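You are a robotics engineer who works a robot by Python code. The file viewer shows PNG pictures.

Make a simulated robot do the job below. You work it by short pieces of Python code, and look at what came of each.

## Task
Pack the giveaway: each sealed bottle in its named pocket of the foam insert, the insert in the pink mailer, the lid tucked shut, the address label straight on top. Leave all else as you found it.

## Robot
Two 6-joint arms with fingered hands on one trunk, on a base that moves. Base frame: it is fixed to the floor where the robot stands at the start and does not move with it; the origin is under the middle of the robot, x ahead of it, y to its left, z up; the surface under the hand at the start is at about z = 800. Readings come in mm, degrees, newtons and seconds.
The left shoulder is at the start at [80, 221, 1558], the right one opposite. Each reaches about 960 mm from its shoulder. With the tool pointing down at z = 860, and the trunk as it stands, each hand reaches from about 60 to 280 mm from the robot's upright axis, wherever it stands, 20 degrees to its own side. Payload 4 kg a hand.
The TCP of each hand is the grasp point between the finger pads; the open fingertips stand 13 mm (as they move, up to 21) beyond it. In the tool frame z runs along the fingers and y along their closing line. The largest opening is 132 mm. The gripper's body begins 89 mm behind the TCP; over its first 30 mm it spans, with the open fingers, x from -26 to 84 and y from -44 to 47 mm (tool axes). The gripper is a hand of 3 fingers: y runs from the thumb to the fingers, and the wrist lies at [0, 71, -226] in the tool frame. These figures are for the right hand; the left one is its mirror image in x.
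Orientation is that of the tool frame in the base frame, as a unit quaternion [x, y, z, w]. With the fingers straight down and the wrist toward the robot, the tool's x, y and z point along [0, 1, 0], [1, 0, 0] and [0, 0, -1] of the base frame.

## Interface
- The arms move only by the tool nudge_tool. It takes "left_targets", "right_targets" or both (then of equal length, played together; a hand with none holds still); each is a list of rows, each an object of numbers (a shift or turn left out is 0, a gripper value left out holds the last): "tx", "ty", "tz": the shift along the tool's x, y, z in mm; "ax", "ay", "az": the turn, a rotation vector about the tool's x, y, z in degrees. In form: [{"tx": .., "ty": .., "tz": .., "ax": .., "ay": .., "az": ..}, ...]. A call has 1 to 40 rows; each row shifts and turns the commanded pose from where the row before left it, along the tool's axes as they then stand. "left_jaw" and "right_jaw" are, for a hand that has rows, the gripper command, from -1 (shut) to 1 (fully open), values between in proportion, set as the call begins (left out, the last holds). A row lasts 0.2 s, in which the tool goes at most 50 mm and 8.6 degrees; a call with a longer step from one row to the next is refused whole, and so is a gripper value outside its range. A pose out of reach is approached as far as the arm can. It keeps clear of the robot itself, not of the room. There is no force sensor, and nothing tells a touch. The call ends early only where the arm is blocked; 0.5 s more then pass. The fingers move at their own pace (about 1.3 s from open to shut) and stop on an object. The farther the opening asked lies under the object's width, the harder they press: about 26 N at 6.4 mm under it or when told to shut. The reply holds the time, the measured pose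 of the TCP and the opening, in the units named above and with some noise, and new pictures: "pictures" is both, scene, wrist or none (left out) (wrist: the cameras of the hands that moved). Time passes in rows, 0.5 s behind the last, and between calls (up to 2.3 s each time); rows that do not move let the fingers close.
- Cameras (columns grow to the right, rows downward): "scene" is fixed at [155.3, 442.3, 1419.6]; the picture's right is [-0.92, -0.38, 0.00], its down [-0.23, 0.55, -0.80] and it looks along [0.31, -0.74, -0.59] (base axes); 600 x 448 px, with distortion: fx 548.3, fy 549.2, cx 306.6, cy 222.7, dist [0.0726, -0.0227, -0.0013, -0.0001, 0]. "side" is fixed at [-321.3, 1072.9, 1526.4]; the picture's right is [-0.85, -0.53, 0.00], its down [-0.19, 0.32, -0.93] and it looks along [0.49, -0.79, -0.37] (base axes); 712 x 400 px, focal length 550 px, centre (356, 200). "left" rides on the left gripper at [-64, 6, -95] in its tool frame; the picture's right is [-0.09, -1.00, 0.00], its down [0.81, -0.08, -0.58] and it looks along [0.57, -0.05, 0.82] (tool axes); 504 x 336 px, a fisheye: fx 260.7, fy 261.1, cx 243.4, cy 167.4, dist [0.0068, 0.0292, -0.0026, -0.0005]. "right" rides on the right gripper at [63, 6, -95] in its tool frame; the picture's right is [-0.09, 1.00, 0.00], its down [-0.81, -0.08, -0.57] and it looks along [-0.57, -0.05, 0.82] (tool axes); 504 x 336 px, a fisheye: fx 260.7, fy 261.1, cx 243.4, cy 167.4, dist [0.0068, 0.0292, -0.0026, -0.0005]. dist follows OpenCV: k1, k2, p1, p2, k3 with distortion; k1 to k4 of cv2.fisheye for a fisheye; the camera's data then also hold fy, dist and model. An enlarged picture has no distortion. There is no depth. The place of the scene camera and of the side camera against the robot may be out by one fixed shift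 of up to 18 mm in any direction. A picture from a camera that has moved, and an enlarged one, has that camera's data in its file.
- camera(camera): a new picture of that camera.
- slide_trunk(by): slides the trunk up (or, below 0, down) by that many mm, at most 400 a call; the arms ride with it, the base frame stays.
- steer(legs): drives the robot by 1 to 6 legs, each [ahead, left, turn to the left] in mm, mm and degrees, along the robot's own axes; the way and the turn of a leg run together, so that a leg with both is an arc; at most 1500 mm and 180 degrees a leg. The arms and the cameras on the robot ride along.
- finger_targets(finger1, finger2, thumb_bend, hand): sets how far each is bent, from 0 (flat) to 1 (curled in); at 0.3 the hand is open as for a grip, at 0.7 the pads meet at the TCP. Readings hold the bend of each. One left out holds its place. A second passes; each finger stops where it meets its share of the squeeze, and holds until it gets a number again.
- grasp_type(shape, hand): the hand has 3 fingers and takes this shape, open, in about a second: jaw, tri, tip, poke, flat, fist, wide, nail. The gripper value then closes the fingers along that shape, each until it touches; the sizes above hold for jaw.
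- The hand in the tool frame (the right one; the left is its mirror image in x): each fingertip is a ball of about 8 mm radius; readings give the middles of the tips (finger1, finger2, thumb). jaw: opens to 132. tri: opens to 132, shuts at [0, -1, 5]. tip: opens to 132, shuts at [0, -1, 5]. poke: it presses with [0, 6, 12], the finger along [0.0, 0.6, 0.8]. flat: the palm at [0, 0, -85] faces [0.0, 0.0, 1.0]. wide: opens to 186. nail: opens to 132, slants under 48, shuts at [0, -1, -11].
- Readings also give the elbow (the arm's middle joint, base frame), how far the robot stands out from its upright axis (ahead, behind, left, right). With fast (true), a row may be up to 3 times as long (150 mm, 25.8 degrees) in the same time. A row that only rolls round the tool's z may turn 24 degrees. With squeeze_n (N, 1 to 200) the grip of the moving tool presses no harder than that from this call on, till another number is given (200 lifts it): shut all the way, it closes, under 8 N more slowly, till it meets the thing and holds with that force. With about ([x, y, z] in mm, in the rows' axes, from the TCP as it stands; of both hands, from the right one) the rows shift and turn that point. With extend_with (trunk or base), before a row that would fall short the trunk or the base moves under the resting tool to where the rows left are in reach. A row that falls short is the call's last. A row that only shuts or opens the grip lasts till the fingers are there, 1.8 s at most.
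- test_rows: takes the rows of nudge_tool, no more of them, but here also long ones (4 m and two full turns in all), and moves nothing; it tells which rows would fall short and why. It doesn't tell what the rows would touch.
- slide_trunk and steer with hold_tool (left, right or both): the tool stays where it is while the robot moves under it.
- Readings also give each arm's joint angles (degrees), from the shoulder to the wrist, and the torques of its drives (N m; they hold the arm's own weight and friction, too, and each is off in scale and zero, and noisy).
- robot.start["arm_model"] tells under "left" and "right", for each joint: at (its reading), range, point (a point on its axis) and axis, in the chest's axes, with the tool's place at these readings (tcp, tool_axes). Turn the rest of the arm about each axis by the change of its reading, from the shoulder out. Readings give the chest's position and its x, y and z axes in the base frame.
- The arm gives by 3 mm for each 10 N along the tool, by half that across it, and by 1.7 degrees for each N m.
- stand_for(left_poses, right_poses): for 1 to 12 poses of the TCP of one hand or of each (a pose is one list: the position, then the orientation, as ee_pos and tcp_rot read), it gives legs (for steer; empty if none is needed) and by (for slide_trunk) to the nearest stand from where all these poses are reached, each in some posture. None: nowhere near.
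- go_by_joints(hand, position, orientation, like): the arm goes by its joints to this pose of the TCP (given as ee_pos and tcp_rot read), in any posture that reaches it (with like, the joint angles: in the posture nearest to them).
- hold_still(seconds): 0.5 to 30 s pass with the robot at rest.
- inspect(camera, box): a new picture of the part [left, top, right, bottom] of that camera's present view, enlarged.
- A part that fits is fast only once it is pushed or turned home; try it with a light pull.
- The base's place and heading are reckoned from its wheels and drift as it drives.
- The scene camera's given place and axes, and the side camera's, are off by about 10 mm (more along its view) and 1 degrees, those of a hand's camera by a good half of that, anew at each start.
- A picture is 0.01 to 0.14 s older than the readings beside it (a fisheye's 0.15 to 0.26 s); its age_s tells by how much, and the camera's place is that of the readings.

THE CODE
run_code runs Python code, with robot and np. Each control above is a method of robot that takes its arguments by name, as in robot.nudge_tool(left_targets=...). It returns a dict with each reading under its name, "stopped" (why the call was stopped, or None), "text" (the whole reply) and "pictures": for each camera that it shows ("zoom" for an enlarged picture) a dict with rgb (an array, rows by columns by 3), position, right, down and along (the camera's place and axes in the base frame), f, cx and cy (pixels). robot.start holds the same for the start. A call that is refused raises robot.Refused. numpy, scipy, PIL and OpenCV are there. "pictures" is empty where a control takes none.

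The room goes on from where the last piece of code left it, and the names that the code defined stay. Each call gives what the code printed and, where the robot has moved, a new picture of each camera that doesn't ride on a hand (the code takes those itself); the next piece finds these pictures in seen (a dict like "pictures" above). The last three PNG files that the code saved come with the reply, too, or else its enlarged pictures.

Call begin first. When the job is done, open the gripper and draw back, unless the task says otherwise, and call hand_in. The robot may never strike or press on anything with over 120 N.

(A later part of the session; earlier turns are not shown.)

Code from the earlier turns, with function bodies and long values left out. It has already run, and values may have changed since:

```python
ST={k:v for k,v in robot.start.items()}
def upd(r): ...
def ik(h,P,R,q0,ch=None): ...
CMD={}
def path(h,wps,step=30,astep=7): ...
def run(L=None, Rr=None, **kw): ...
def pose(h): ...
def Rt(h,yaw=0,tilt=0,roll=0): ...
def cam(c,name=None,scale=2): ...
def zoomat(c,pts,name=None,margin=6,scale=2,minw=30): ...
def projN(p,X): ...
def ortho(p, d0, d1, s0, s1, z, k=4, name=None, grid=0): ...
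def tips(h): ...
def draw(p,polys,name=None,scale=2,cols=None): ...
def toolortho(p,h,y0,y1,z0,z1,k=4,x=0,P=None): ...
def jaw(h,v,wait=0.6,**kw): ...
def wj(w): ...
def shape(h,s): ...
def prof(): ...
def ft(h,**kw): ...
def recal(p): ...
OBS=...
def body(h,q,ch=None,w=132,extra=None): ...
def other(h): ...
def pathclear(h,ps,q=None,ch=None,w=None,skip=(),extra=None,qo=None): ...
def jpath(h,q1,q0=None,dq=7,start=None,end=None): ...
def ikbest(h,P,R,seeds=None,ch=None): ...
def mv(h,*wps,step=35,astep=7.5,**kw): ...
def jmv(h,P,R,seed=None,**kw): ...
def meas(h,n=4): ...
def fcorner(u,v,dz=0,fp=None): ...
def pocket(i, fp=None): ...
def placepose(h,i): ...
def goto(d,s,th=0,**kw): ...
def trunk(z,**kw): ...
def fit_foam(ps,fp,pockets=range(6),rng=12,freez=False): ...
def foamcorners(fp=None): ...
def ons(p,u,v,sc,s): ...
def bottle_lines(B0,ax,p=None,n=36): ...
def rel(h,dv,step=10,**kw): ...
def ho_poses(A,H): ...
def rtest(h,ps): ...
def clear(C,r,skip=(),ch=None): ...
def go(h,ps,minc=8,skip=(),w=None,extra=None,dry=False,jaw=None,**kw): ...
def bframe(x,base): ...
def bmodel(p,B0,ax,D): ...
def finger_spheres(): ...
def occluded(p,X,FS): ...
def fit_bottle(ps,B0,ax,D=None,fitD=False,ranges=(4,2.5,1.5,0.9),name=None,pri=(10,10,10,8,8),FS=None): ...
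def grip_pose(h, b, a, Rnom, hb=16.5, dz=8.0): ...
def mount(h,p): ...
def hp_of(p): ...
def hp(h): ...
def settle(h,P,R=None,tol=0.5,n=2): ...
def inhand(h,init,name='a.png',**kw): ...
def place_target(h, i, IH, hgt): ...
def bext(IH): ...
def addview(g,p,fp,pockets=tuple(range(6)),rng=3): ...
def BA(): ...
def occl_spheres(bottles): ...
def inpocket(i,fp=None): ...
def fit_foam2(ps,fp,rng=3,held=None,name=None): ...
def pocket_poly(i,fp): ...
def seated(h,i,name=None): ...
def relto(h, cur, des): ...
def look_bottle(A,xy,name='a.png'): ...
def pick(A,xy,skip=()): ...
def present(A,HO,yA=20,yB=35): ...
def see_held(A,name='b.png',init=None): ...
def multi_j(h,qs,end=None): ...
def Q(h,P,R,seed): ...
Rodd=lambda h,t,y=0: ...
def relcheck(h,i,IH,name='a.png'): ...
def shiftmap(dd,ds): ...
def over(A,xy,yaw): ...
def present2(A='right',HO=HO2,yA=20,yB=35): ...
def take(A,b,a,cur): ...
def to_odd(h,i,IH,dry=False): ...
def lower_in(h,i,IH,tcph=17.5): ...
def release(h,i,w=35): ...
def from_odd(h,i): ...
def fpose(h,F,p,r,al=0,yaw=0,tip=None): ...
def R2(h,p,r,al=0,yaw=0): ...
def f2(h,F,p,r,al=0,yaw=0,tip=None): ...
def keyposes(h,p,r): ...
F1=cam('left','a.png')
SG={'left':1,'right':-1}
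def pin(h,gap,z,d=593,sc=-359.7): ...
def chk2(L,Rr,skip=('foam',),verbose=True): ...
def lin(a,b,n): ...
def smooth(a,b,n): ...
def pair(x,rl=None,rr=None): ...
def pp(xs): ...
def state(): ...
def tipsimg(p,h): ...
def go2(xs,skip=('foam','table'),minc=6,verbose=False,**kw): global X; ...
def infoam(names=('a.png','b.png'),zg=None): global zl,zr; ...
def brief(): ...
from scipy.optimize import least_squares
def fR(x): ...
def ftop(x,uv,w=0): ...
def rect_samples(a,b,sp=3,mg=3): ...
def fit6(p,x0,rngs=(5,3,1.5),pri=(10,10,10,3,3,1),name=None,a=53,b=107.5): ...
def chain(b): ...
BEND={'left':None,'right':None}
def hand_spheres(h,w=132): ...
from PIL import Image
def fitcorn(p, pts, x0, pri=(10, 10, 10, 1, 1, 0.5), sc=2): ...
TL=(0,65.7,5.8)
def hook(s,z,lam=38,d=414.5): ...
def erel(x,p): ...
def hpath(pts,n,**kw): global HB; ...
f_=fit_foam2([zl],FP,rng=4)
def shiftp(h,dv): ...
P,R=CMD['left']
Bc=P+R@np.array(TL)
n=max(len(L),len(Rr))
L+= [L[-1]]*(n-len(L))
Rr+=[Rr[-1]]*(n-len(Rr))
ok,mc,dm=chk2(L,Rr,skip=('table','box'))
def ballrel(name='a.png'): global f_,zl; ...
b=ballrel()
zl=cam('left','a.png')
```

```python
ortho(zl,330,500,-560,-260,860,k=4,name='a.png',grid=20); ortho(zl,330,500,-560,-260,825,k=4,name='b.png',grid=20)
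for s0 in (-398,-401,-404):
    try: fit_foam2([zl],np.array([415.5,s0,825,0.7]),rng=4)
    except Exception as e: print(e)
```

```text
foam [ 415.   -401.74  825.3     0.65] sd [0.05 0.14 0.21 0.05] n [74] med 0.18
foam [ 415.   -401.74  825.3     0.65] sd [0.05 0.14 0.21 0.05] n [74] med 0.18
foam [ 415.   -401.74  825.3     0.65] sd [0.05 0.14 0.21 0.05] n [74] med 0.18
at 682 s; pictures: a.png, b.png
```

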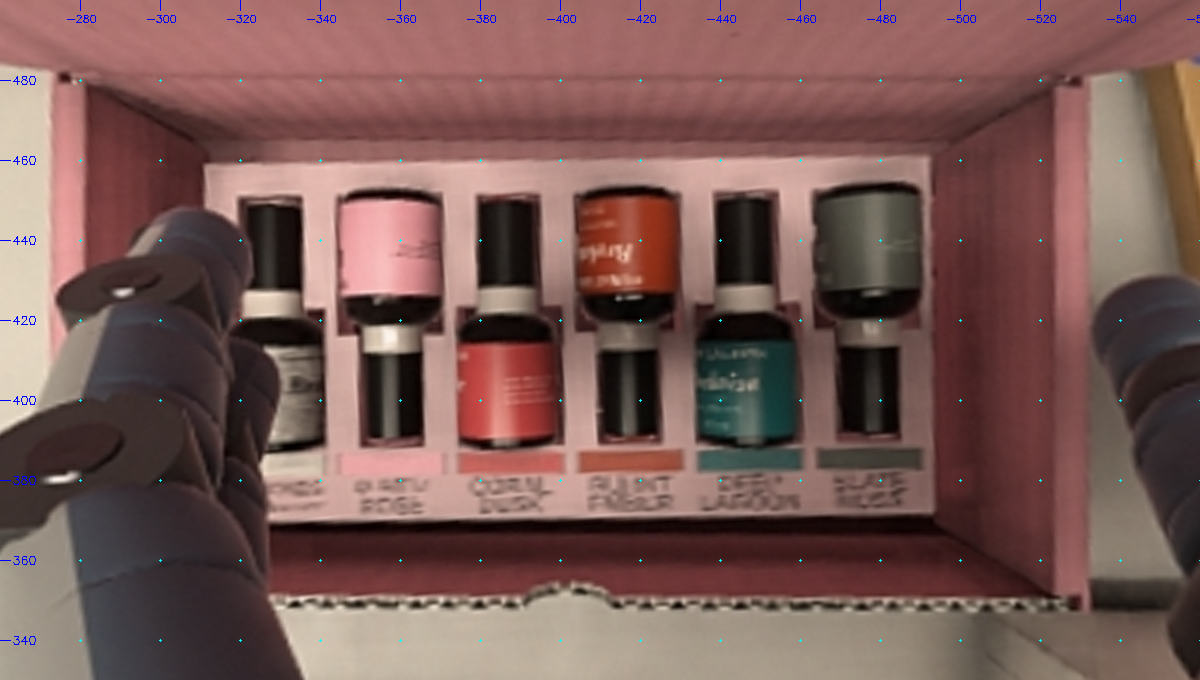

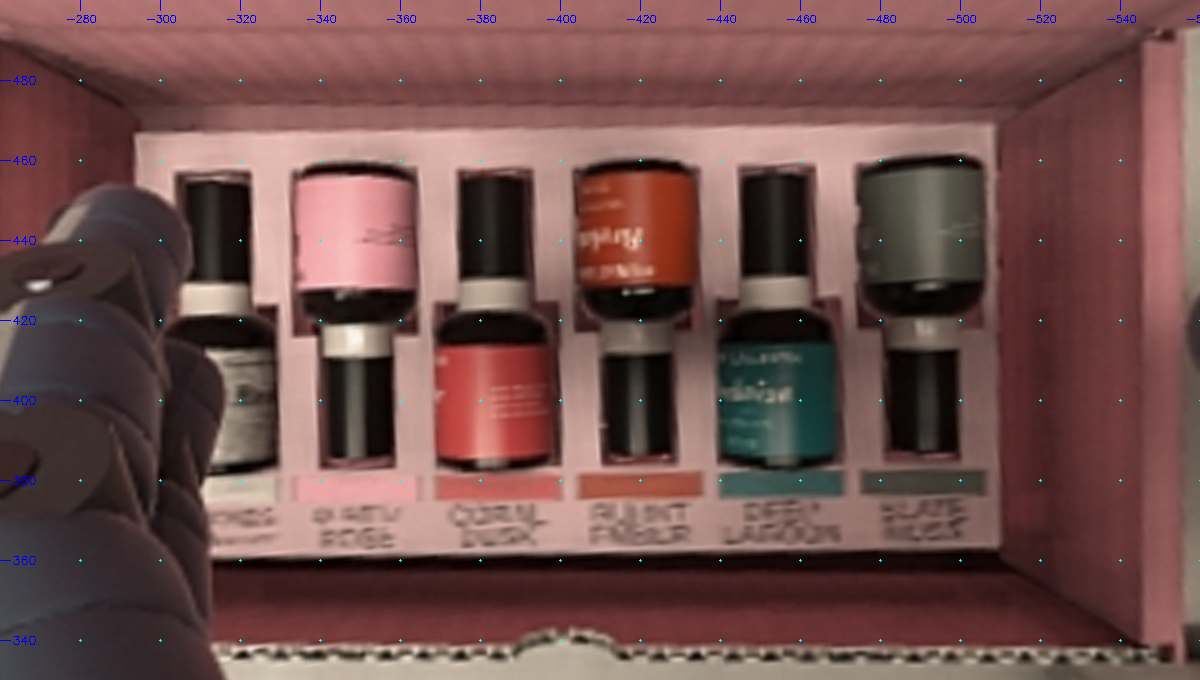

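```python
import cv2
FP=np.array([415.0,-401.7,825,0.65])
BX=dict(dl=351,dh=481,sl=-281.2,sr=-523.6,rim=860,floor=801)
OBS['box']=((348,484),(-532,-273),(798,861)); OBS['lid']=((479,485),(-519,-285),(858,1040)); OBS['dflap']=((479,485),(-571,-233),(858,975))
def orthoP(p,O,U,V,ur,vr,k=3,name=None,grid=20):
    us=np.arange(ur[0],ur[1],np.sign(ur[1]-ur[0])/k); vs=np.arange(vr[0],vr[1],np.sign(vr[1]-vr[0])/k)
    UU,VV=np.meshgrid(us,vs); Xw=np.array(O,float)+UU.reshape(-1,1)*np.array(U,float)+VV.reshape(-1,1)*np.array(V,float)
    uv=projN(p,Xw).astype(np.float32); bad=((Xw-p['position'])@p['along'])<1; uv[bad]=-10
    im=cv2.remap(p['rgb'],uv[:,0].reshape(UU.shape),uv[:,1].reshape(UU.shape),cv2.INTER_CUBIC).copy()
    if grid:
        gu=[u for u in range(-2000,2000,grid) if min(ur)<u<max(ur)]; gv=[v for v in range(-2000,2000,grid) if min(vr)<v<max(vr)]
        for u in gu:
            x=int(abs(u-ur[0])*k); cv2.putText(im,str(u),(x-14,12),0,0.38,(0,0,255),1)
            for v in gv: cv2.circle(im,(x,int(abs(v-vr[0])*k)),1,(0,255,255),-1)
        for v in gv: cv2.putText(im,str(v),(1,int(abs(v-vr[0])*k)+4),0,0.38,(0,0,255),1)
    if name: Image.fromarray(im).save(name)
    return im
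orthoP(F1,(483,0,0),(0,1,0),(0,0,1),(-220,-600),(1050,840),3,'a.png')
mv('left',(np.array([410,-330,990.]),Rt('left',0,45)),(np.array([425,-300,1010.]),Rt('left',0,62)),dry=True)
```

```text
left rows 7 ik 0.0 jump 18 q [-23. -36.   0. 117.  57. -23.  46.] {'lid': 44, 'dflap': 44, 'arm': 58, 'box': 68}
at 682 s; pictures: scene, side, a.png
```

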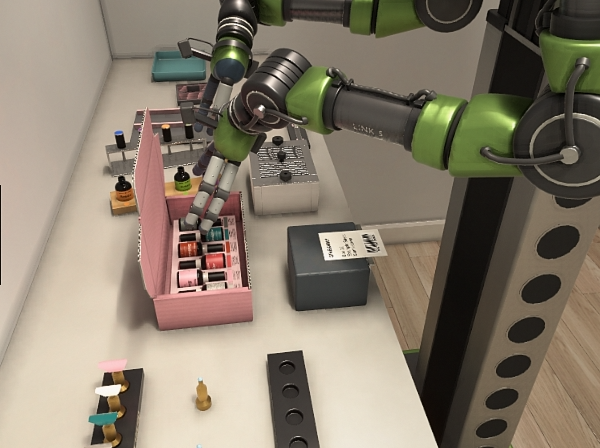

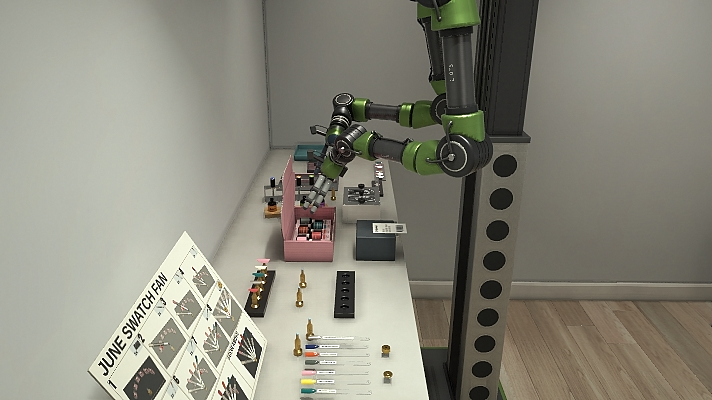

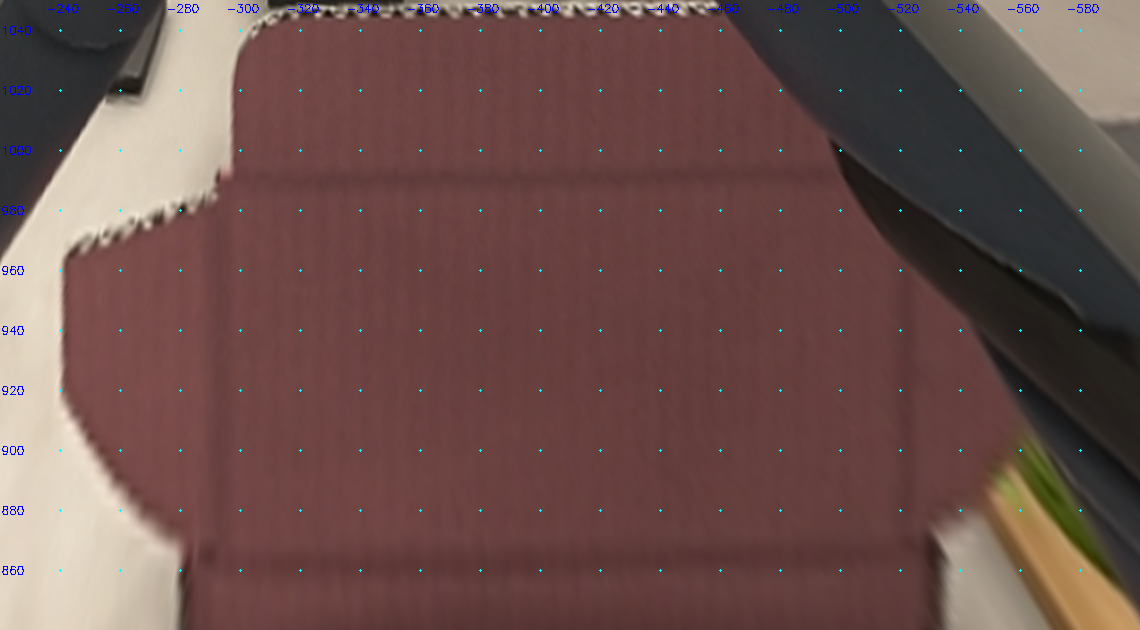

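```python
SC=-402.4; HD=482.0; HZ=860.0; CW=116.7
NEAR={'left':1,'right':0}   # index of the finger nearer the robot
def tipn(h,b):
    c=chain(b)[2]; return np.array([12 if h=='left' else -12,c[0],c[1]])
print(np.round(tips('left'),0),np.round(tips('right'),0))
def flapball(h,a,rad=39,off=10,z=918):
    sg=SG[h]; a=np.radians(a)
    return np.array([HD-rad*np.sin(a)+off*np.cos(a),SC+sg*(CW+rad*np.cos(a)+off*np.sin(a)),z])
OB0=dict(OBS)
for b,p,r in ((0.5,10,35),(0.5,10,45),(0.5,0,40),(0.5,20,45),(0.55,10,40)):
  for h in ('left','right'):
    BEND[h]=[0.22,b,0.9] if h=='left' else [b,0.22,0.9]
    q=np.array(ST[h+'_joint angles'],float); q[4:]=[75,-95,60]; out=[]
    for a in (-15,0,30,60,90,110):
        P,R=f2(h,flapball(h,a),p,r,tip=tipn(h,b)); q,e=ik(h,P,R,q)
        c=clear(*body(h,q),skip=('dflap','table')); k=min(c,key=c.get)
        out.append((a,int(q[5]),round(e),k,round(c[k])))
    print(h,b,p,r,out)
BEND={'left':None,'right':None}
```

```text
[[ 428. -346.  938.]
 [ 408. -347.  925.]
 [ 416. -495.  933.]] [[ 415. -620.  946.]
 [ 393. -621.  937.]
 [ 390. -577.  977.]]
left 0.5 10 35 [(-15, -97, 0, 'lid', 4), (0, -98, 0, 'lid', -5), (30, -98, 0, 'lid', -2), (60, -97, 0, 'lid', 12), (90, -95, 0, 'lid', 21), (110, -93, 0, 'lid', 20)]
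right 0.5 10 35 [(-15, -99, 0, 'lid', 5), (0, -99, 0, 'lid', -4), (30, -100, 0, 'lid', -2), (60, -99, 0, 'lid', 12), (90, -97, 0, 'lid', 7), (110, -95, 0, 'lid', 5)]
left 0.5 10 45 [(-15, -103, 0, 'lid', 8), (0, -103, 0, 'lid', 5), (30, -104, 0, 'lid', 7), (60, -104, 0, 'lid', 15), (90, -101, 0, 'lid', 22), (110, -99, 0, 'lid', 22)]
right 0.5 10 45 [(-15, -104, 0, 'lid', 8), (0, -105, 0, 'lid', 6), (30, -106, 0, 'lid', 8), (60, -106, 0, 'lid', 15), (90, -104, 0, 'lid', 7), (110, -101, 0, 'lid', 5)]
left 0.5 0 40 [(-15, -100, 0, 'lid', 18), (0, -101, 0, 'lid', 10), (30, -102, 0, 'lid', -3), (60, -101, 0, 'lid', 3), (90, -99, 0, 'lid', 13), (110, -97, 0, 'lid', 6)]
right 0.5 0 40 [(-15, -102, 0, 'lid', 18), (0, -103, 0, 'lid', 10), (30, -104, 0, 'lid', -2), (60, -103, 0, 'lid', 3), (90, -101, 0, 'lid', 7), (110, -99, 0, 'lid', 5)]
left 0.5 20 45 [(-15, -103, 0, 'lid', 1), (0, -104, 0, 'lid', 5), (30, -105, 0, 'lid', 16), (60, -104, 0, 'lid', 22), (90, -102, 0, 'lid', 27), (110, -99, 0, 'lid', 28)]
right 0.5 20 45 [(-15, -105, 0, 'lid', 1), (0, -106, 0, 'lid', 5), (30, -107, 0, 'lid', 16), (60, -106, 0, 'lid', 20), (90, -104, 0, 'lid', 8), (110, -102, 0, 'lid', 6)]
left 0.55 10 40 [(-15, -100, 0, 'lid', 8), (0, -101, 0, 'lid', 5), (30, -102, 0, 'lid', 6), (60, -101, 0, 'lid', 15), (90, -99, 0, 'lid', 21), (110, -97, 0, 'lid', 21)]
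right 0.55 10 40 [(-15, -102, 0, 'lid', 9), (0, -103, 0, 'lid', 6), (30, -104, 0, 'lid', 6), (60, -103, 0, 'lid', 15), (90, -101, 0, 'lid', 7), (110, -99, 0, 'lid', 5)]
at 682 s; pictures: none, as the robot has not moved
```

```python
from scipy.spatial import cKDTree
LP=129.0; TK=52.0; FW=50.0
def lidframe(phi):
    f=np.radians(phi); e=np.array([-np.cos(f),0,np.sin(f)]); n=np.array([np.sin(f),0,np.cos(f)])  # along the panel, outer normal
    return np.array([HD,SC,HZ]),e,n
def flap_span(w): return np.interp(w,[0,10,20,30,40,50],[2,9,16,26,39,55]),125-22*w/50
def lidpts(phi,aL,aR,at,sp=4):
    O,e,n=lidframe(phi); sv=np.array([0,1.,0]); out={}
    out['panel']=np.array([O+e*l+sv*v for l in np.arange(0,LP+.1,sp) for v in np.linspace(-CW,CW,60)])
    for nm,sg,a in(('fL',1,aL),('fR',-1,aR)):
        a=np.radians(a); dv=sg*sv*np.cos(a)-n*np.sin(a); pts=[]
        for w in np.linspace(0,FW,14):
            l0,l1=flap_span(w); pts+=[O+e*l+sv*sg*CW+dv*w for l in np.linspace(l0,l1,28)]
        out[nm]=np.array(pts)
    a=np.radians(at); dv=e*np.cos(a)-n*np.sin(a)
    out['tuck']=np.array([O+e*LP+dv*w+sv*v for w in np.linspace(0,TK,14) for v in np.linspace(-110.7,110.7,56)])
    return out
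def lidclear(h,q,st):
    C,r=body(h,q); out={}
    for k,Pn in lidpts(*st).items():
        dd,_=cKDTree(Pn).query(C); out[k]=float((dd-r).min()-1.5)
    return out
def pathlid(h,ps,sts,skip=('lid','dflap','table'),q=None):
    q=np.array(ST[h+'_joint angles'],float) if q is None else q; m={}; em=0
    for i,(P,R) in enumerate(ps):
        q,e=ik(h,P,R,q); em=max(em,e); st=sts[i] if isinstance(sts,list) else sts
        c=lidclear(h,q,st); c.update(clear(*body(h,q),skip=skip))
        for k,v in c.items():
            if v<m.get(k,(1e9,))[0]: m[k]=(v,i)
    print(h,'ik',round(em,1),'q',np.round(q),{k:(round(v[0]),v[1]) for k,v in sorted(m.items(),key=lambda kv:kv[1][0])[:6]}); return q
FB=0.55; FPI=10; FRO=48; FZ=926
def flp(h,a,z=None,rad=39): return f2(h,flapball(h,a,rad=rad,z=z or FZ),FPI,FRO,tip=tipn(h,FB))
for h in('left','right'):
    BEND[h]=[0.3,FB,0.9]
    q=np.array(ST[h+'_joint angles'],float); q[4:]=[75,-95,60]
    q=pathlid(h,[flp(h,-18,z) for z in (1030,1000,980,960,940,926)],(90,0,0,0),q=q)
    As=list(range(0,116,8)); q=pathlid(h,[flp(h,a) for a in As],[(90,a,a,0) for a in As],q=q)
BEND={'left':None,'right':None}
```

```text
left ik 0.0 q [  17.    8.    0.   68.   84. -105.   66.] {'fL': (10, 4), 'panel': (19, 5), 'tuck': (21, 5), 'nails': (39, 5), 'box': (63, 5), 'nailbase': (82, 5)}
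left ik 0.0 q [  13.   -3.    0.   81.   85. -102.   68.] {'fL': (-10, 14), 'panel': (14, 14), 'tuck': (20, 1), 'box': (32, 14), 'nails': (35, 2), 'nailbase': (81, 2)}
right ik 0.0 q [  19.    9.    0.   67.   84. -107.   65.] {'fR': (10, 4), 'panel': (19, 5), 'tuck': (21, 5), 'openb2': (31, 5), 'openb': (57, 5), 'box': (63, 5)}
right ik 0.0 q [  16.   -3.    0.   81.   85. -104.   68.] {'fR': (-10, 14), 'panel': (14, 14), 'tuck': (20, 1), 'openb2': (30, 2), 'box': (32, 14), 'openb': (40, 4)}
at 682 s; pictures: none, as the robot has not moved
```

```python
h='left'; BEND[h]=[0.3,FB,0.9]
Ch,rh=hand_spheres(h)
for a in (0,30,60,75,90,100,112):
    P,R=flp(h,a); C=Ch@R.T+P; dd,_=cKDTree(lidpts(90,a,a,0)['fL']).query(C); c=dd-rh-1.5; o=np.argsort(c)[:4]
    print(a,[(Ch[i].round(0).tolist(),round(c[i])) for i in o])
BEND={'left':None,'right':None}
```

```text
0 [([12.0, 40.0, -2.0], 0), ([12.0, 34.0, 5.0], 0), ([12.0, 46.0, -8.0], 1), ([0.0, -11.0, -22.0], 3)]
30 [([0.0, -11.0, -22.0], -2), ([0.0, -1.0, -16.0], -1), ([12.0, 34.0, 5.0], 0), ([0.0, 8.0, -15.0], 4)]
60 [([0.0, -1.0, -16.0], -6), ([0.0, -11.0, -22.0], -4), ([12.0, 34.0, 5.0], 0), ([0.0, 8.0, -15.0], 1)]
75 [([0.0, -1.0, -16.0], -7), ([0.0, -11.0, -22.0], -4), ([0.0, 8.0, -15.0], -1), ([12.0, 34.0, 5.0], 0)]
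90 [([0.0, -1.0, -16.0], -9), ([0.0, 8.0, -15.0], -3), ([0.0, -11.0, -22.0], -3), ([12.0, 34.0, 5.0], 0)]
100 [([0.0, -1.0, -16.0], -10), ([0.0, 8.0, -15.0], -4), ([0.0, -11.0, -22.0], -2), ([12.0, 34.0, 5.0], 0)]
112 [([0.0, -1.0, -16.0], -10), ([0.0, 8.0, -15.0], -5), ([0.0, -11.0, -22.0], -1), ([0.0, 17.0, -14.0], 0)]
at 682 s; pictures: none, as the robot has not moved
```

```python
FB=0.47; FPI=10; FRO=50; FZ=945
for h in('left','right'):
    BEND[h]=[0.26,FB,0.22]
    q=np.array(ST[h+'_joint angles'],float); q[4:]=[75,-95,60]
    q=pathlid(h,[flp(h,-18,z) for z in (1030,1000,980,960,945)],(90,0,0,0),q=q)
    As=list(range(0,116,8)); q=pathlid(h,[flp(h,a) for a in As],[(90,a,a,0) for a in As],q=q)
    Ch,rh=hand_spheres(h)
    for a in (0,60,90,112):
        P,R=flp(h,a); C=Ch@R.T+P; dd,_=cKDTree(lidpts(90,a,a,0)['fL' if h=='left' else 'fR']).query(C); c=dd-rh-1.5; o=np.argsort(c)[:4]
        print(a,[(Ch[i].round(0).tolist(),round(c[i])) for i in o])
BEND={'left':None,'right':None}
```

```text
left ik 0.0 q [  16.    7.    0.   74.   87. -106.   70.] {'fL': (10, 3), 'tuck': (15, 4), 'panel': (30, 3), 'nails': (56, 4), 'box': (80, 4), 'nailbase': (104, 4)}
left ik 0.0 q [  13.   -4.    0.   86.   88. -103.   72.] {'fL': (-1, 0), 'tuck': (11, 0), 'panel': (18, 14), 'nails': (53, 2), 'box': (55, 14), 'nailbase': (103, 2)}
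0 [([12.0, 50.0, -3.0], -1), ([12.0, 55.0, -10.0], 0), ([12.0, 46.0, 5.0], 0), ([12.0, 55.0, -22.0], 6)]
60 [([12.0, 46.0, 5.0], 0), ([12.0, 50.0, -3.0], 7), ([12.0, 55.0, -10.0], 13), ([12.0, 55.0, -22.0], 21)]
90 [([12.0, 46.0, 5.0], 0), ([12.0, 50.0, -3.0], 8), ([12.0, 55.0, -10.0], 16), ([12.0, 55.0, -22.0], 25)]
112 [([12.0, 46.0, 5.0], 0), ([12.0, 50.0, -3.0], 8), ([12.0, 55.0, -10.0], 15), ([-12.0, 86.0, -1.0], 18)]
right ik 0.0 q [  18.    8.    0.   73.   87. -108.   70.] {'fR': (10, 3), 'tuck': (15, 4), 'panel': (30, 3), 'openb2': (53, 4), 'openb': (71, 4), 'box': (80, 4)}
right ik 0.0 q [  15.   -4.    0.   86.   88. -105.   72.] {'fR': (-1, 0), 'tuck': (11, 0), 'panel': (18, 14), 'openb2': (52, 2), 'box': (55, 14), 'openb': (57, 4)}
0 [([-12.0, 50.0, -3.0], -1), ([-12.0, 55.0, -10.0], 0), ([-12.0, 46.0, 5.0], 0), ([-12.0, 55.0, -22.0], 6)]
60 [([-12.0, 46.0, 5.0], 0), ([-12.0, 50.0, -3.0], 7), ([-12.0, 55.0, -10.0], 13), ([-12.0, 55.0, -22.0], 21)]
90 [([-12.0, 46.0, 5.0], 0), ([-12.0, 50.0, -3.0], 8), ([-12.0, 55.0, -10.0], 16), ([-12.0, 55.0, -22.0], 25)]
112 [([-12.0, 46.0, 5.0], 0), ([-12.0, 50.0, -3.0], 8), ([-12.0, 55.0, -10.0], 15), ([12.0, 86.0, -1.0], 18)]
at 682 s; pictures: none, as the robot has not moved
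```

```python
mv('right',f2('right',(420,-620,1010),16,35),step=25,skip=('table',),minc=8)
mv('left',f2('left',(415,-250,1010),22,20),f2('left',(425,-200,1020),14,40),step=25,skip=('table',),minc=8)
for h in('left','right'): ft(h,finger1=0.26,finger2=FB,thumb_bend=0.15)
upd(robot.hold_still(seconds=2.0)); state()
for h in('left','right'):
    P,R=pose(h); print(((tips(h)-P)@R).round(1).tolist())
    sg=SG[h]; Bf=flapball(h,-18,z=1010)
    ps=path(h,[f2(h,(450,Bf[1]+sg*38,1015),FPI,FRO,tip=tipn(h,FB)),f2(h,(503,Bf[1]+sg*30,1010),FPI,FRO,tip=tipn(h,FB)),flp(h,-18,975),flp(h,-18)],15,5)
    pathlid(h,ps,(90,0,0,0))
    globals()['ps_'+h]=ps
```

```text
right rows 4 ik 0.0 jump 5 q [  26.  -12.    0.  114.   79. -114.   80.] {'arm': 58, 'dflap': 66, 'openb': 82, 'lid': 84} 
right pos [ 406.1  -563.46 1054.1 ] err [-1.07 -1.21 -0.64] [ 0.13 -0.17 -0.17] w 44.1 q [26.7, -12.9, 0.0, 114.6, 79.4, -114.0, 79.9]
left rows 9 ik 0.0 jump 10 q [  23.  -11.    0.  113.   84. -112.   85.] {'lid': 43, 'dflap': 43, 'box': 68, 'printer': 106} 
left pos [ 413.46 -254.3  1070.4 ] err [ 0.89 -0.82  0.53] [-0.06 -0.01 -0.09] w 134.3 q [23.1, -11.2, 0.0, 113.2, 84.5, -112.2, 85.0]
{'finger1': 0.26, 'finger2': 0.47, 'thumb_bend': 0.15} [0.26, 0.44, 0.19] [[-11.7, 78.6, 4.0], [11.9, 51.5, 5.1], [0.5, -90.8, -4.2]]
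{'finger1': 0.26, 'finger2': 0.47, 'thumb_bend': 0.15} [0.26, 0.47, 0.22] [[12.0, 77.6, 3.4], [-11.5, 45.7, 4.7], [0.6, -89.7, -3.7]]
left [0.26, 0.47, 0.19] [[438.2, -196.5, 1021.2], [410.5, -221.7, 1034.9], [398.7, -321.2, 1129.9]] tq [-0.81, 4.51, 0.08, 7.16, 0.89, 0.28, -0.09]
right [0.26, 0.47, 0.22] [[429.3, -625.7, 1013.2], [402.1, -598.7, 1023.2], [390.9, -492.5, 1107.8]] tq [0.67, 5.34, 0.37, 7.37, 0.77, 0.26, -0.15]
[[-11.7, 78.6, 4.0], [11.9, 46.5, 4.8], [0.5, -90.8, -4.2]]
left ik 0.0 q [  16.    7.    0.   73.   87. -106.   70.] {'fL': (10, 12), 'tuck': (15, 13), 'panel': (30, 12), 'nails': (56, 13), 'box': (80, 13), 'nailbase': (104, 13)}
[[12.0, 77.6, 3.4], [-11.5, 45.7, 4.7], [0.6, -89.7, -3.7]]
right ik 3.0 q [  18.    7.    0.   73.   87. -108.   70.] {'fR': (10, 12), 'tuck': (15, 13), 'panel': (30, 12), 'openb2': (53, 13), 'openb': (71, 13), 'box': (80, 13)}
at 692 s; pictures: scene, side
```

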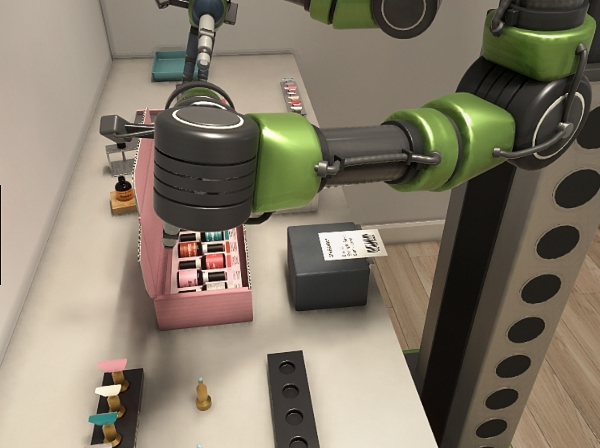

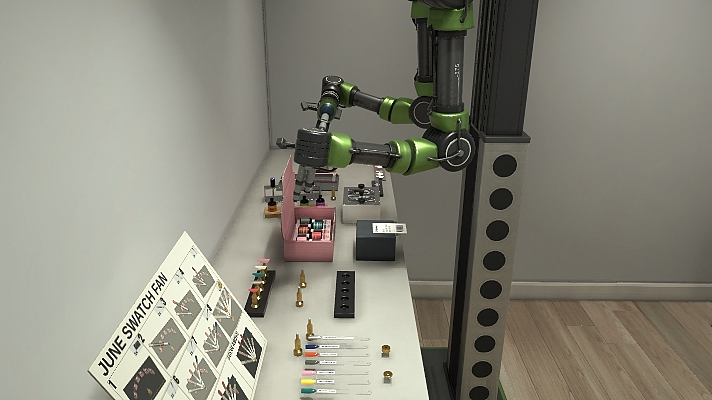

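```python
PS={}
for h in('left','right'):
    sg=SG[h]; Bf=flapball(h,-18,z=1010); t=tipn(h,FB)
    PS[h]=path(h,[f2(h,(450,Bf[1]+sg*16,1012),FPI,42,tip=t),f2(h,(503,Bf[1]+sg*12,1008),FPI,44,tip=t),flp(h,-18,975),flp(h,-18)],15,5)
    pathlid(h,PS[h],(90,0,0,0))
def pad2(L,Rr):
    n=max(len(L),len(Rr)); return L+[L[-1]]*(n-len(L)),Rr+[Rr[-1]]*(n-len(Rr))
L,Rr=pad2(PS['left'],PS['right'])
ok,mc,dm=chk2(L,Rr,skip=('lid','dflap','table')); assert ok and mc>10 and dm>10
run(L,Rr); upd(robot.hold_still(seconds=0.6)); state()
zl=cam('left','a.png'); zr=cam('right','b.png')
```

```text
left ik 0.0 q [  16.    7.    0.   73.   87. -106.   70.] {'fL': (10, 11), 'tuck': (15, 12), 'panel': (30, 11), 'nails': (56, 12), 'box': (80, 12), 'nailbase': (104, 12)}
right ik 0.0 q [  18.    7.    0.   73.   87. -108.   70.] {'fR': (10, 11), 'tuck': (15, 12), 'panel': (30, 11), 'openb2': (53, 12), 'openb': (71, 12), 'box': (80, 12)}
left {'nails': 56, 'box': 80, 'nailbase': 104, 'wall': 107}
right {'openb2': 53, 'openb': 71, 'box': 80, 'wood': 94}
ik 0.0 hands apart 120 | every row is in reach
left fingertips at the last pose, as now bent (base frame): [[574.0, 83.0, 926.0], [562.0, 50.0, 945.0], [598.0, -23.0, 1055.0]]
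right fingertips at the last pose, as now bent (base frame): [[755.0, -211.0, 926.0], [719.0, -207.0, 945.0], [671.0, -142.0, 1055.0]]
left [0.26, 0.47, 0.19] [[531.3, -230.4, 926.4], [503.8, -251.7, 945.9], [495.5, -332.7, 1057.4]] tq [-1.22, 9.94, 0.19, 7.29, 0.96, -0.05, -0.03]
right [0.26, 0.47, 0.22] [[530.7, -573.2, 925.0], [503.5, -551.6, 944.2], [496.7, -471.6, 1054.2]] tq [0.77, 10.73, 0.34, 7.21, 0.86, -0.03, -0.13]
at 696 s; pictures: scene, side, a.png, b.png
```

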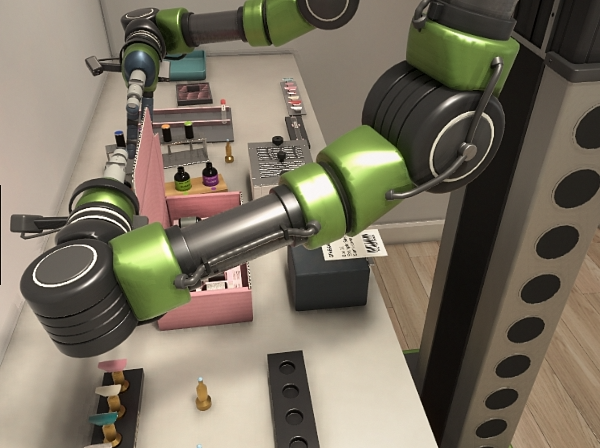

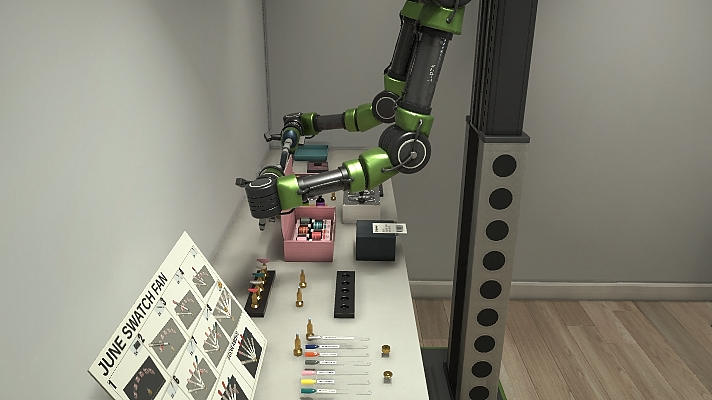

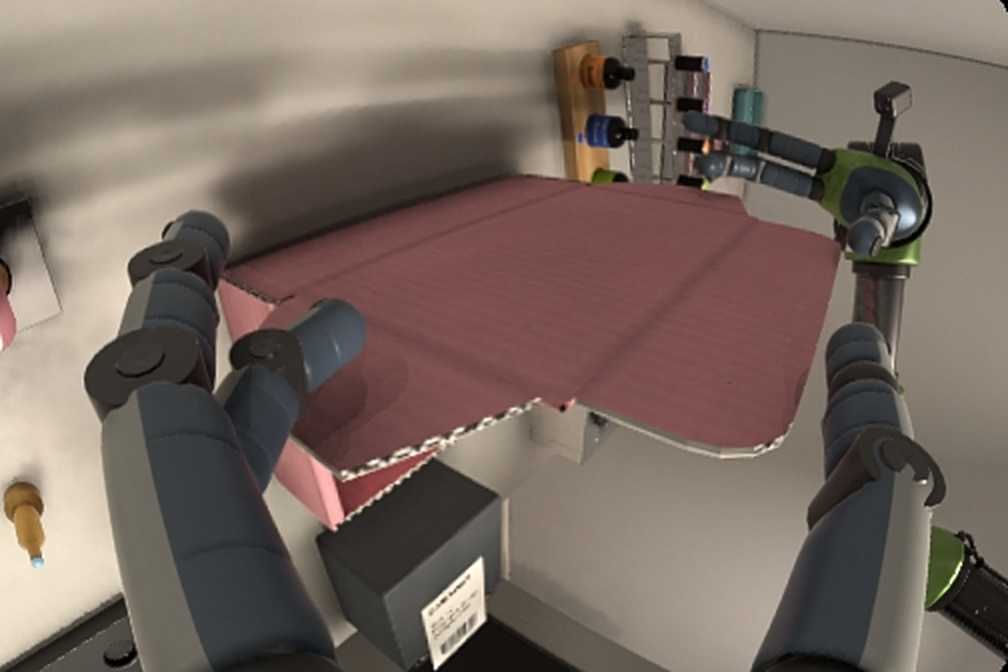

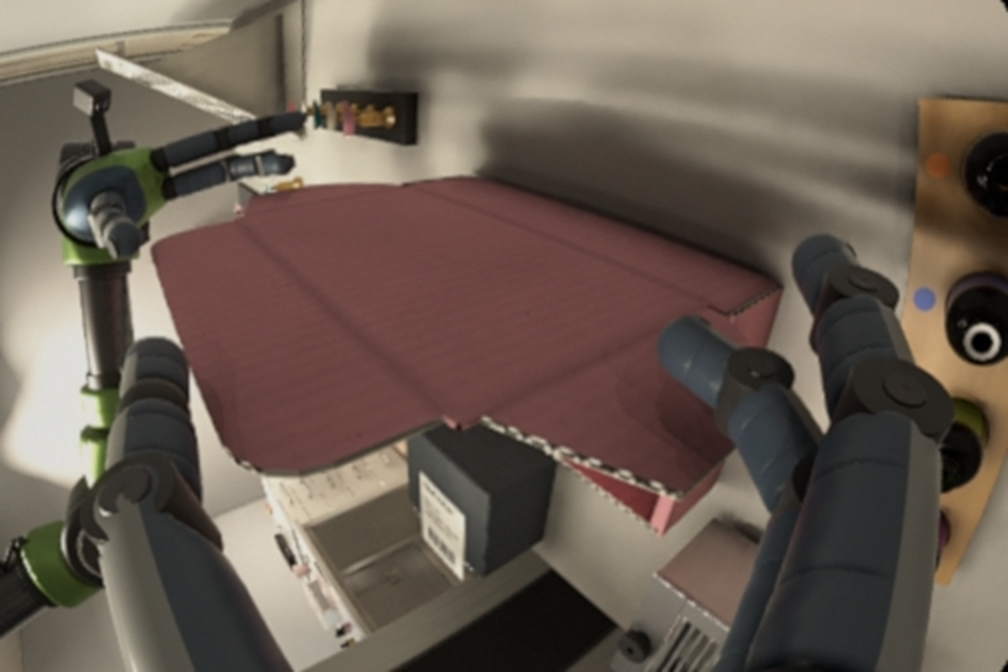

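```python
FZ=949
def flapto(As,rad=39,**kw):
    L=[flp('left',a,rad=rad) for a in As]; Rr=[flp('right',a,rad=rad) for a in As]
    ok,mc,dm=chk2(L,Rr,skip=('lid','dflap','table'),verbose=False); assert ok and mc>10 and dm>10,(ok,mc,dm)
    run(L,Rr,**kw); upd(robot.hold_still(seconds=0.6)); state()
def sideview(name='c.png'): return zoomat('side',[[330,-240,790],[520,-240,790],[330,-560,1045],[520,-560,1045]],name)
sv0=sideview('c.png')
flapto([-14,-10,-6,-2,2,6,10,14,18,22,25])
zl=cam('left','a.png'); zr=cam('right','b.png'); sv=sideview()
```

```text
left [0.26, 0.47, 0.19] [[503.6, -225.0, 929.6], [475.6, -247.0, 947.4], [467.9, -327.3, 1060.6]] tq [-1.34, 8.28, 0.09, 6.47, 0.9, -0.15, -0.02]
right [0.26, 0.48, 0.22] [[501.4, -579.6, 928.8], [473.0, -558.6, 950.5], [467.5, -478.1, 1058.1]] tq [0.91, 9.52, 0.21, 6.91, 0.87, -0.1, -0.09]
at 699 s; pictures: scene, side, a.png, b.png, c.png
```

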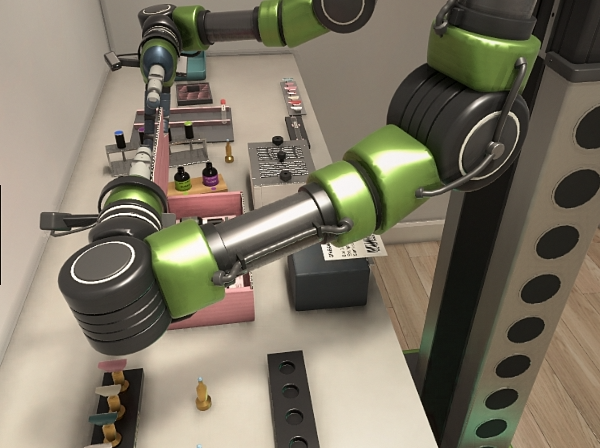

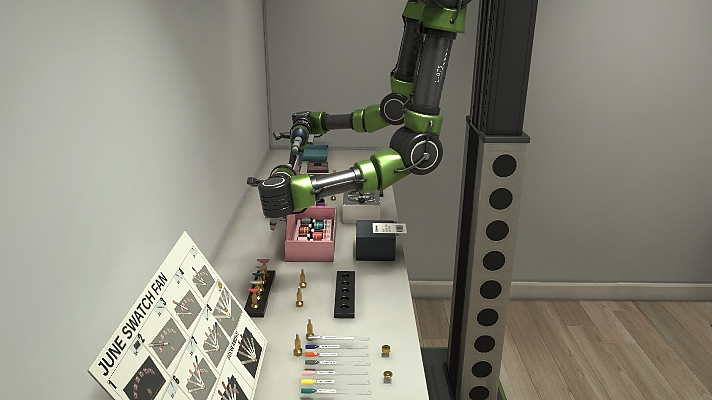

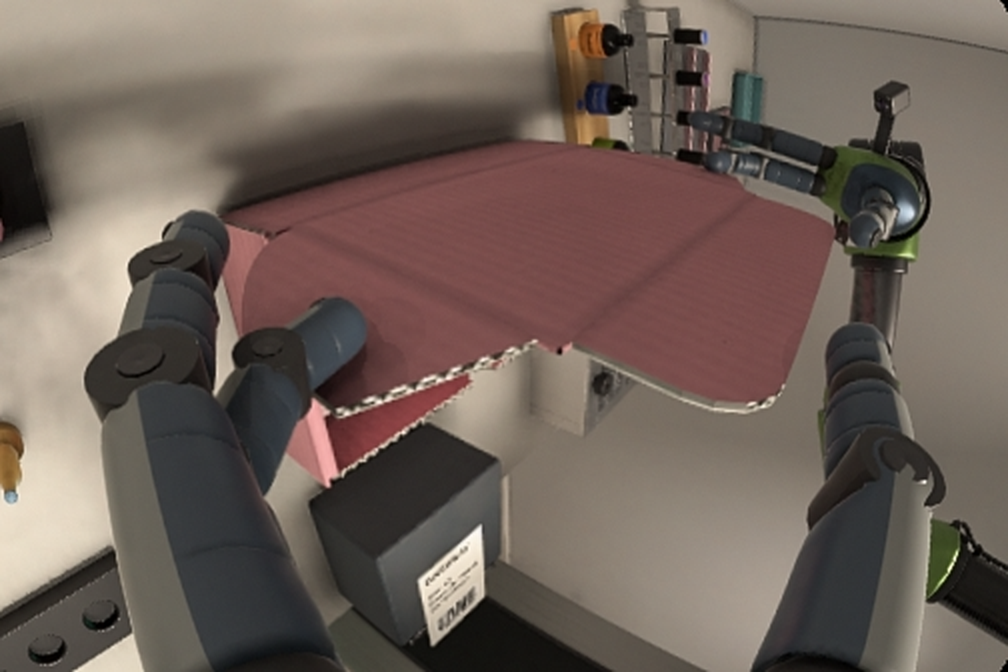

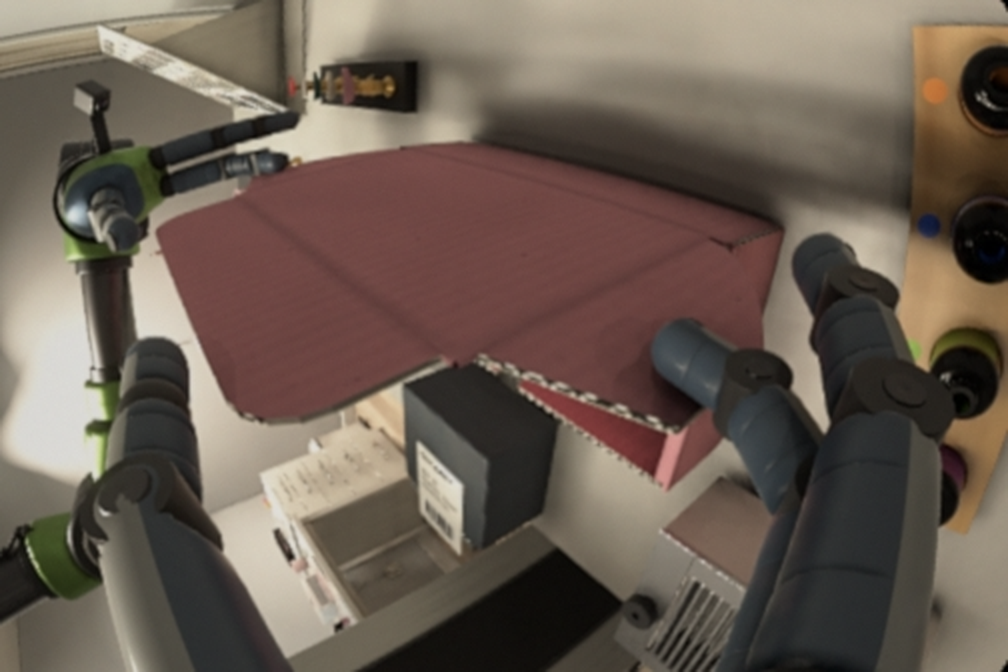

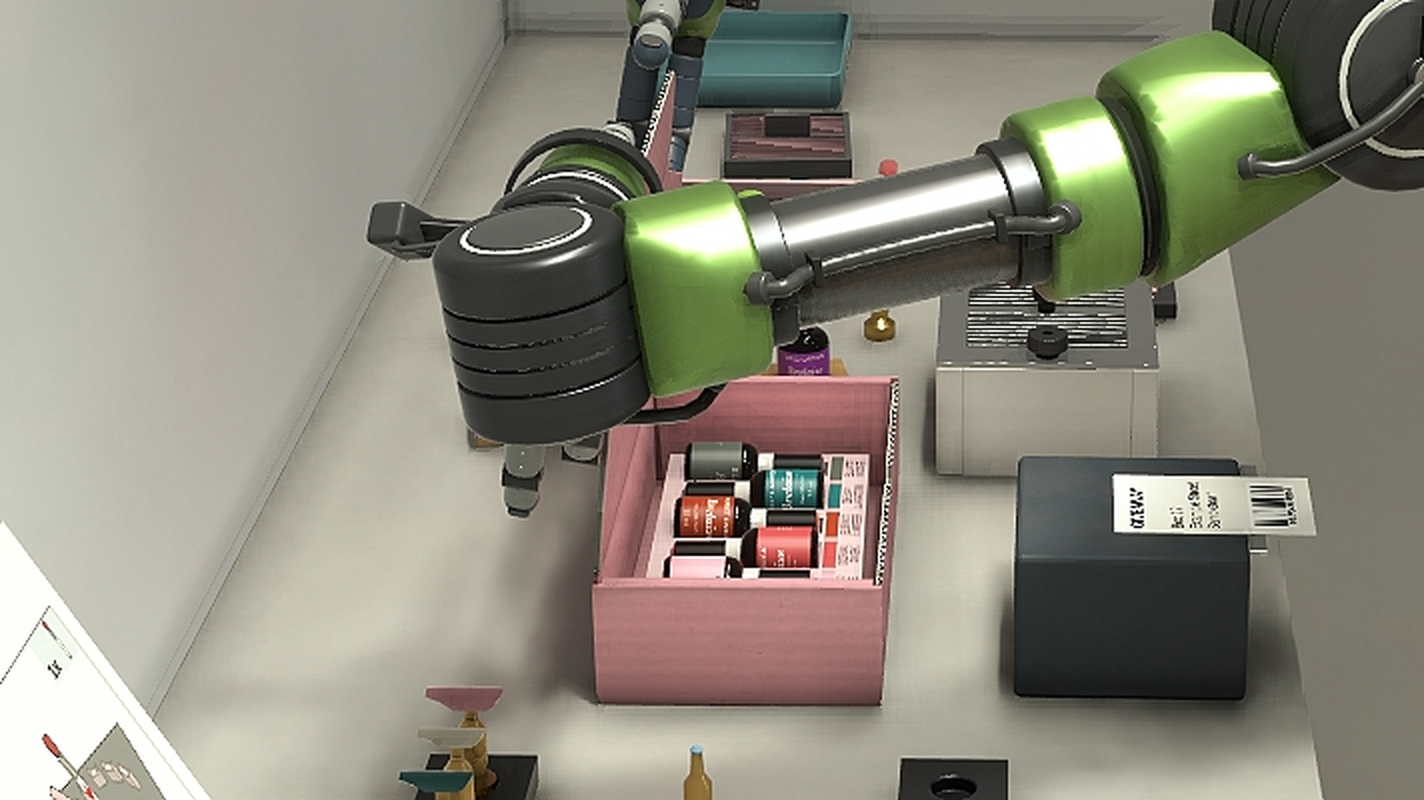

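```python
def lidkey(st,key):
    phi,aL,aR,at=st[:4]; O,e,n=lidframe(phi); sv=np.array([0,1.,0])
    sg=1 if key[-1]=='L' else -1; k=key[:-1]
    if k=='nub': return O+e*LP+sv*sg*CW
    if k=='hinge': return O+sv*sg*CW
    a=np.radians(aL if sg>0 else aR); dv=sg*sv*np.cos(a)-n*np.sin(a)
    if k=='ftop': return O+e*103+sv*sg*CW+dv*FW
    if k=='fbot': return O+e*55+sv*sg*CW+dv*FW
    a=np.radians(at); dt=e*np.cos(a)-n*np.sin(a)
    if k=='tuck': return O+e*LP+dt*(TK-4.4)+sv*sg*(110.7-4.4)
def lidlines(st):
    phi,aL,aR,at=st[:4]; O,e,n=lidframe(phi); sv=np.array([0,1.,0]); out=[]
    def dens(P): return np.vstack([np.linspace(P[i],P[i+1],8) for i in range(len(P)-1)])
    out.append(dens([O+sv*CW,O+sv*CW+e*LP,O-sv*CW+e*LP,O-sv*CW,O+sv*CW]))
    for sg,a in((1,aL),(-1,aR)):
        a=np.radians(a); dv=sg*sv*np.cos(a)-n*np.sin(a); B=O+sv*sg*CW
        out.append(dens([B+e*flap_span(w)[0]+dv*w for w in(0,10,20,30,40,50)]+[B+e*103+dv*50,B+e*125]))
    a=np.radians(at); dt=e*np.cos(a)-n*np.sin(a); B=O+e*LP
    out.append(dens([B+sv*v+dt*w for v,w in((110.7,0),(110.7,TK-15),(106.3,TK-4.4),(95.7,TK),(-95.7,TK),(-106.3,TK-4.4),(-110.7,TK-15),(-110.7,0))]))
    return out
def lidfit(obs,st0,sc=2):
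    def res(y): return np.r_[np.concatenate([(projN(p,lidkey(y,k)[None])[0]-(np.array(uv)+.5)/sc+.5)*np.linalg.norm(lidkey(y,k)-p['position'])/p['f'] for p,k,uv in obs]),(y-np.array(st0))/100]
    r=least_squares(res,np.array(st0,float)); print('lid',r.x.round(1),'res mm',res(r.x)[:-4].round(1)); return r.x
LS=lidfit([(zl,'nubL',(562,348)),(zl,'ftopL',(328,412)),(zl,'tuckL',(765,405)),(zr,'nubR',(455,362)),(zr,'ftopR',(680,428)),(zr,'tuckR',(243,413))],(87,15,15,0))
draw(zl,lidlines(LS),'a.png'); draw(zr,lidlines(LS),'b.png')
```

```text
lid [82.8  5.8  9.4 -4.5] res mm [-2.1  0.2  1.4 -0.4 -5.5 -1.9  1.6 -1.7 -0.8 -0.4  6.9 -2.2]
at 699 s; pictures: a.png, b.png
```

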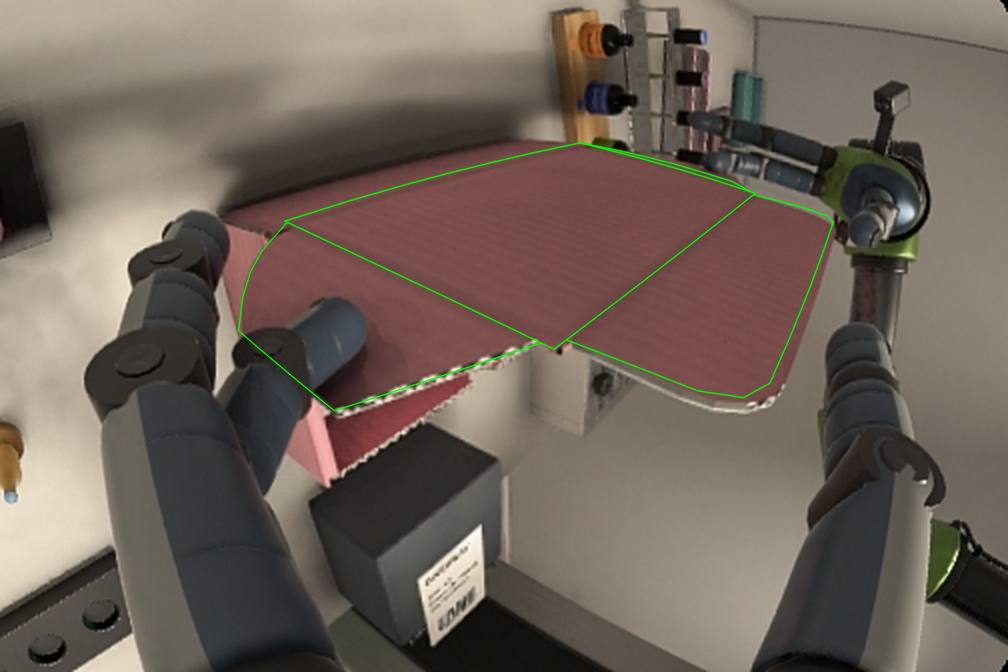

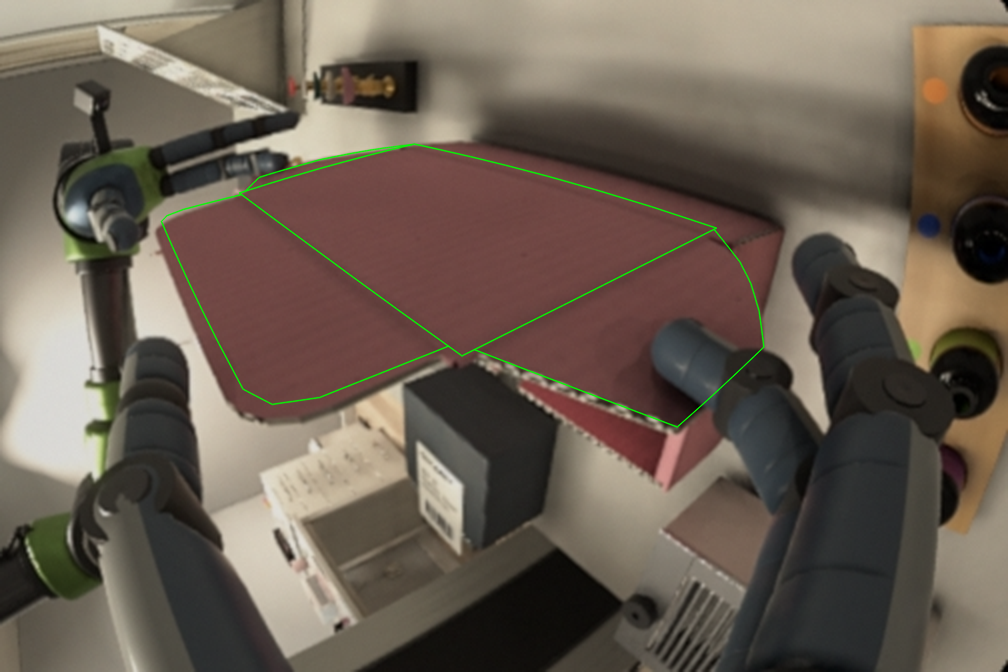

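```python
zl25,zr25=zl,zr
flapto([18,10,2,-6,-14,-18])
for h in('left','right'): ft(h,finger1=0.26,finger2=FB)
zl=cam('left',None); zr=cam('right',None)
draw(zl,lidlines((90,0,0,0)),'a.png'); draw(zr,lidlines((90,0,0,0)),'b.png'); sv=sideview()
```

```text
left [0.26, 0.47, 0.19] [[530.7, -230.9, 929.8], [502.8, -252.4, 949.2], [495.2, -333.3, 1060.9]] tq [-0.8, 9.83, -0.09, 7.21, 0.97, -0.06, -0.05]
right [0.26, 0.47, 0.22] [[530.4, -575.6, 929.6], [503.3, -553.9, 948.6], [496.4, -474.0, 1058.8]] tq [1.17, 10.44, 0.46, 7.23, 0.86, -0.02, -0.19]
{'finger1': 0.26, 'finger2': 0.47} [0.26, 0.47, 0.19] [[-11.7, 78.6, 4.0], [12.4, 46.5, 5.0], [0.5, -90.8, -4.2]]
{'finger1': 0.26, 'finger2': 0.47} [0.26, 0.47, 0.22] [[12.0, 77.6, 3.4], [-11.5, 45.8, 5.0], [0.6, -89.7, -3.7]]
at 703 s; pictures: scene, side, a.png, b.png, c.png
```

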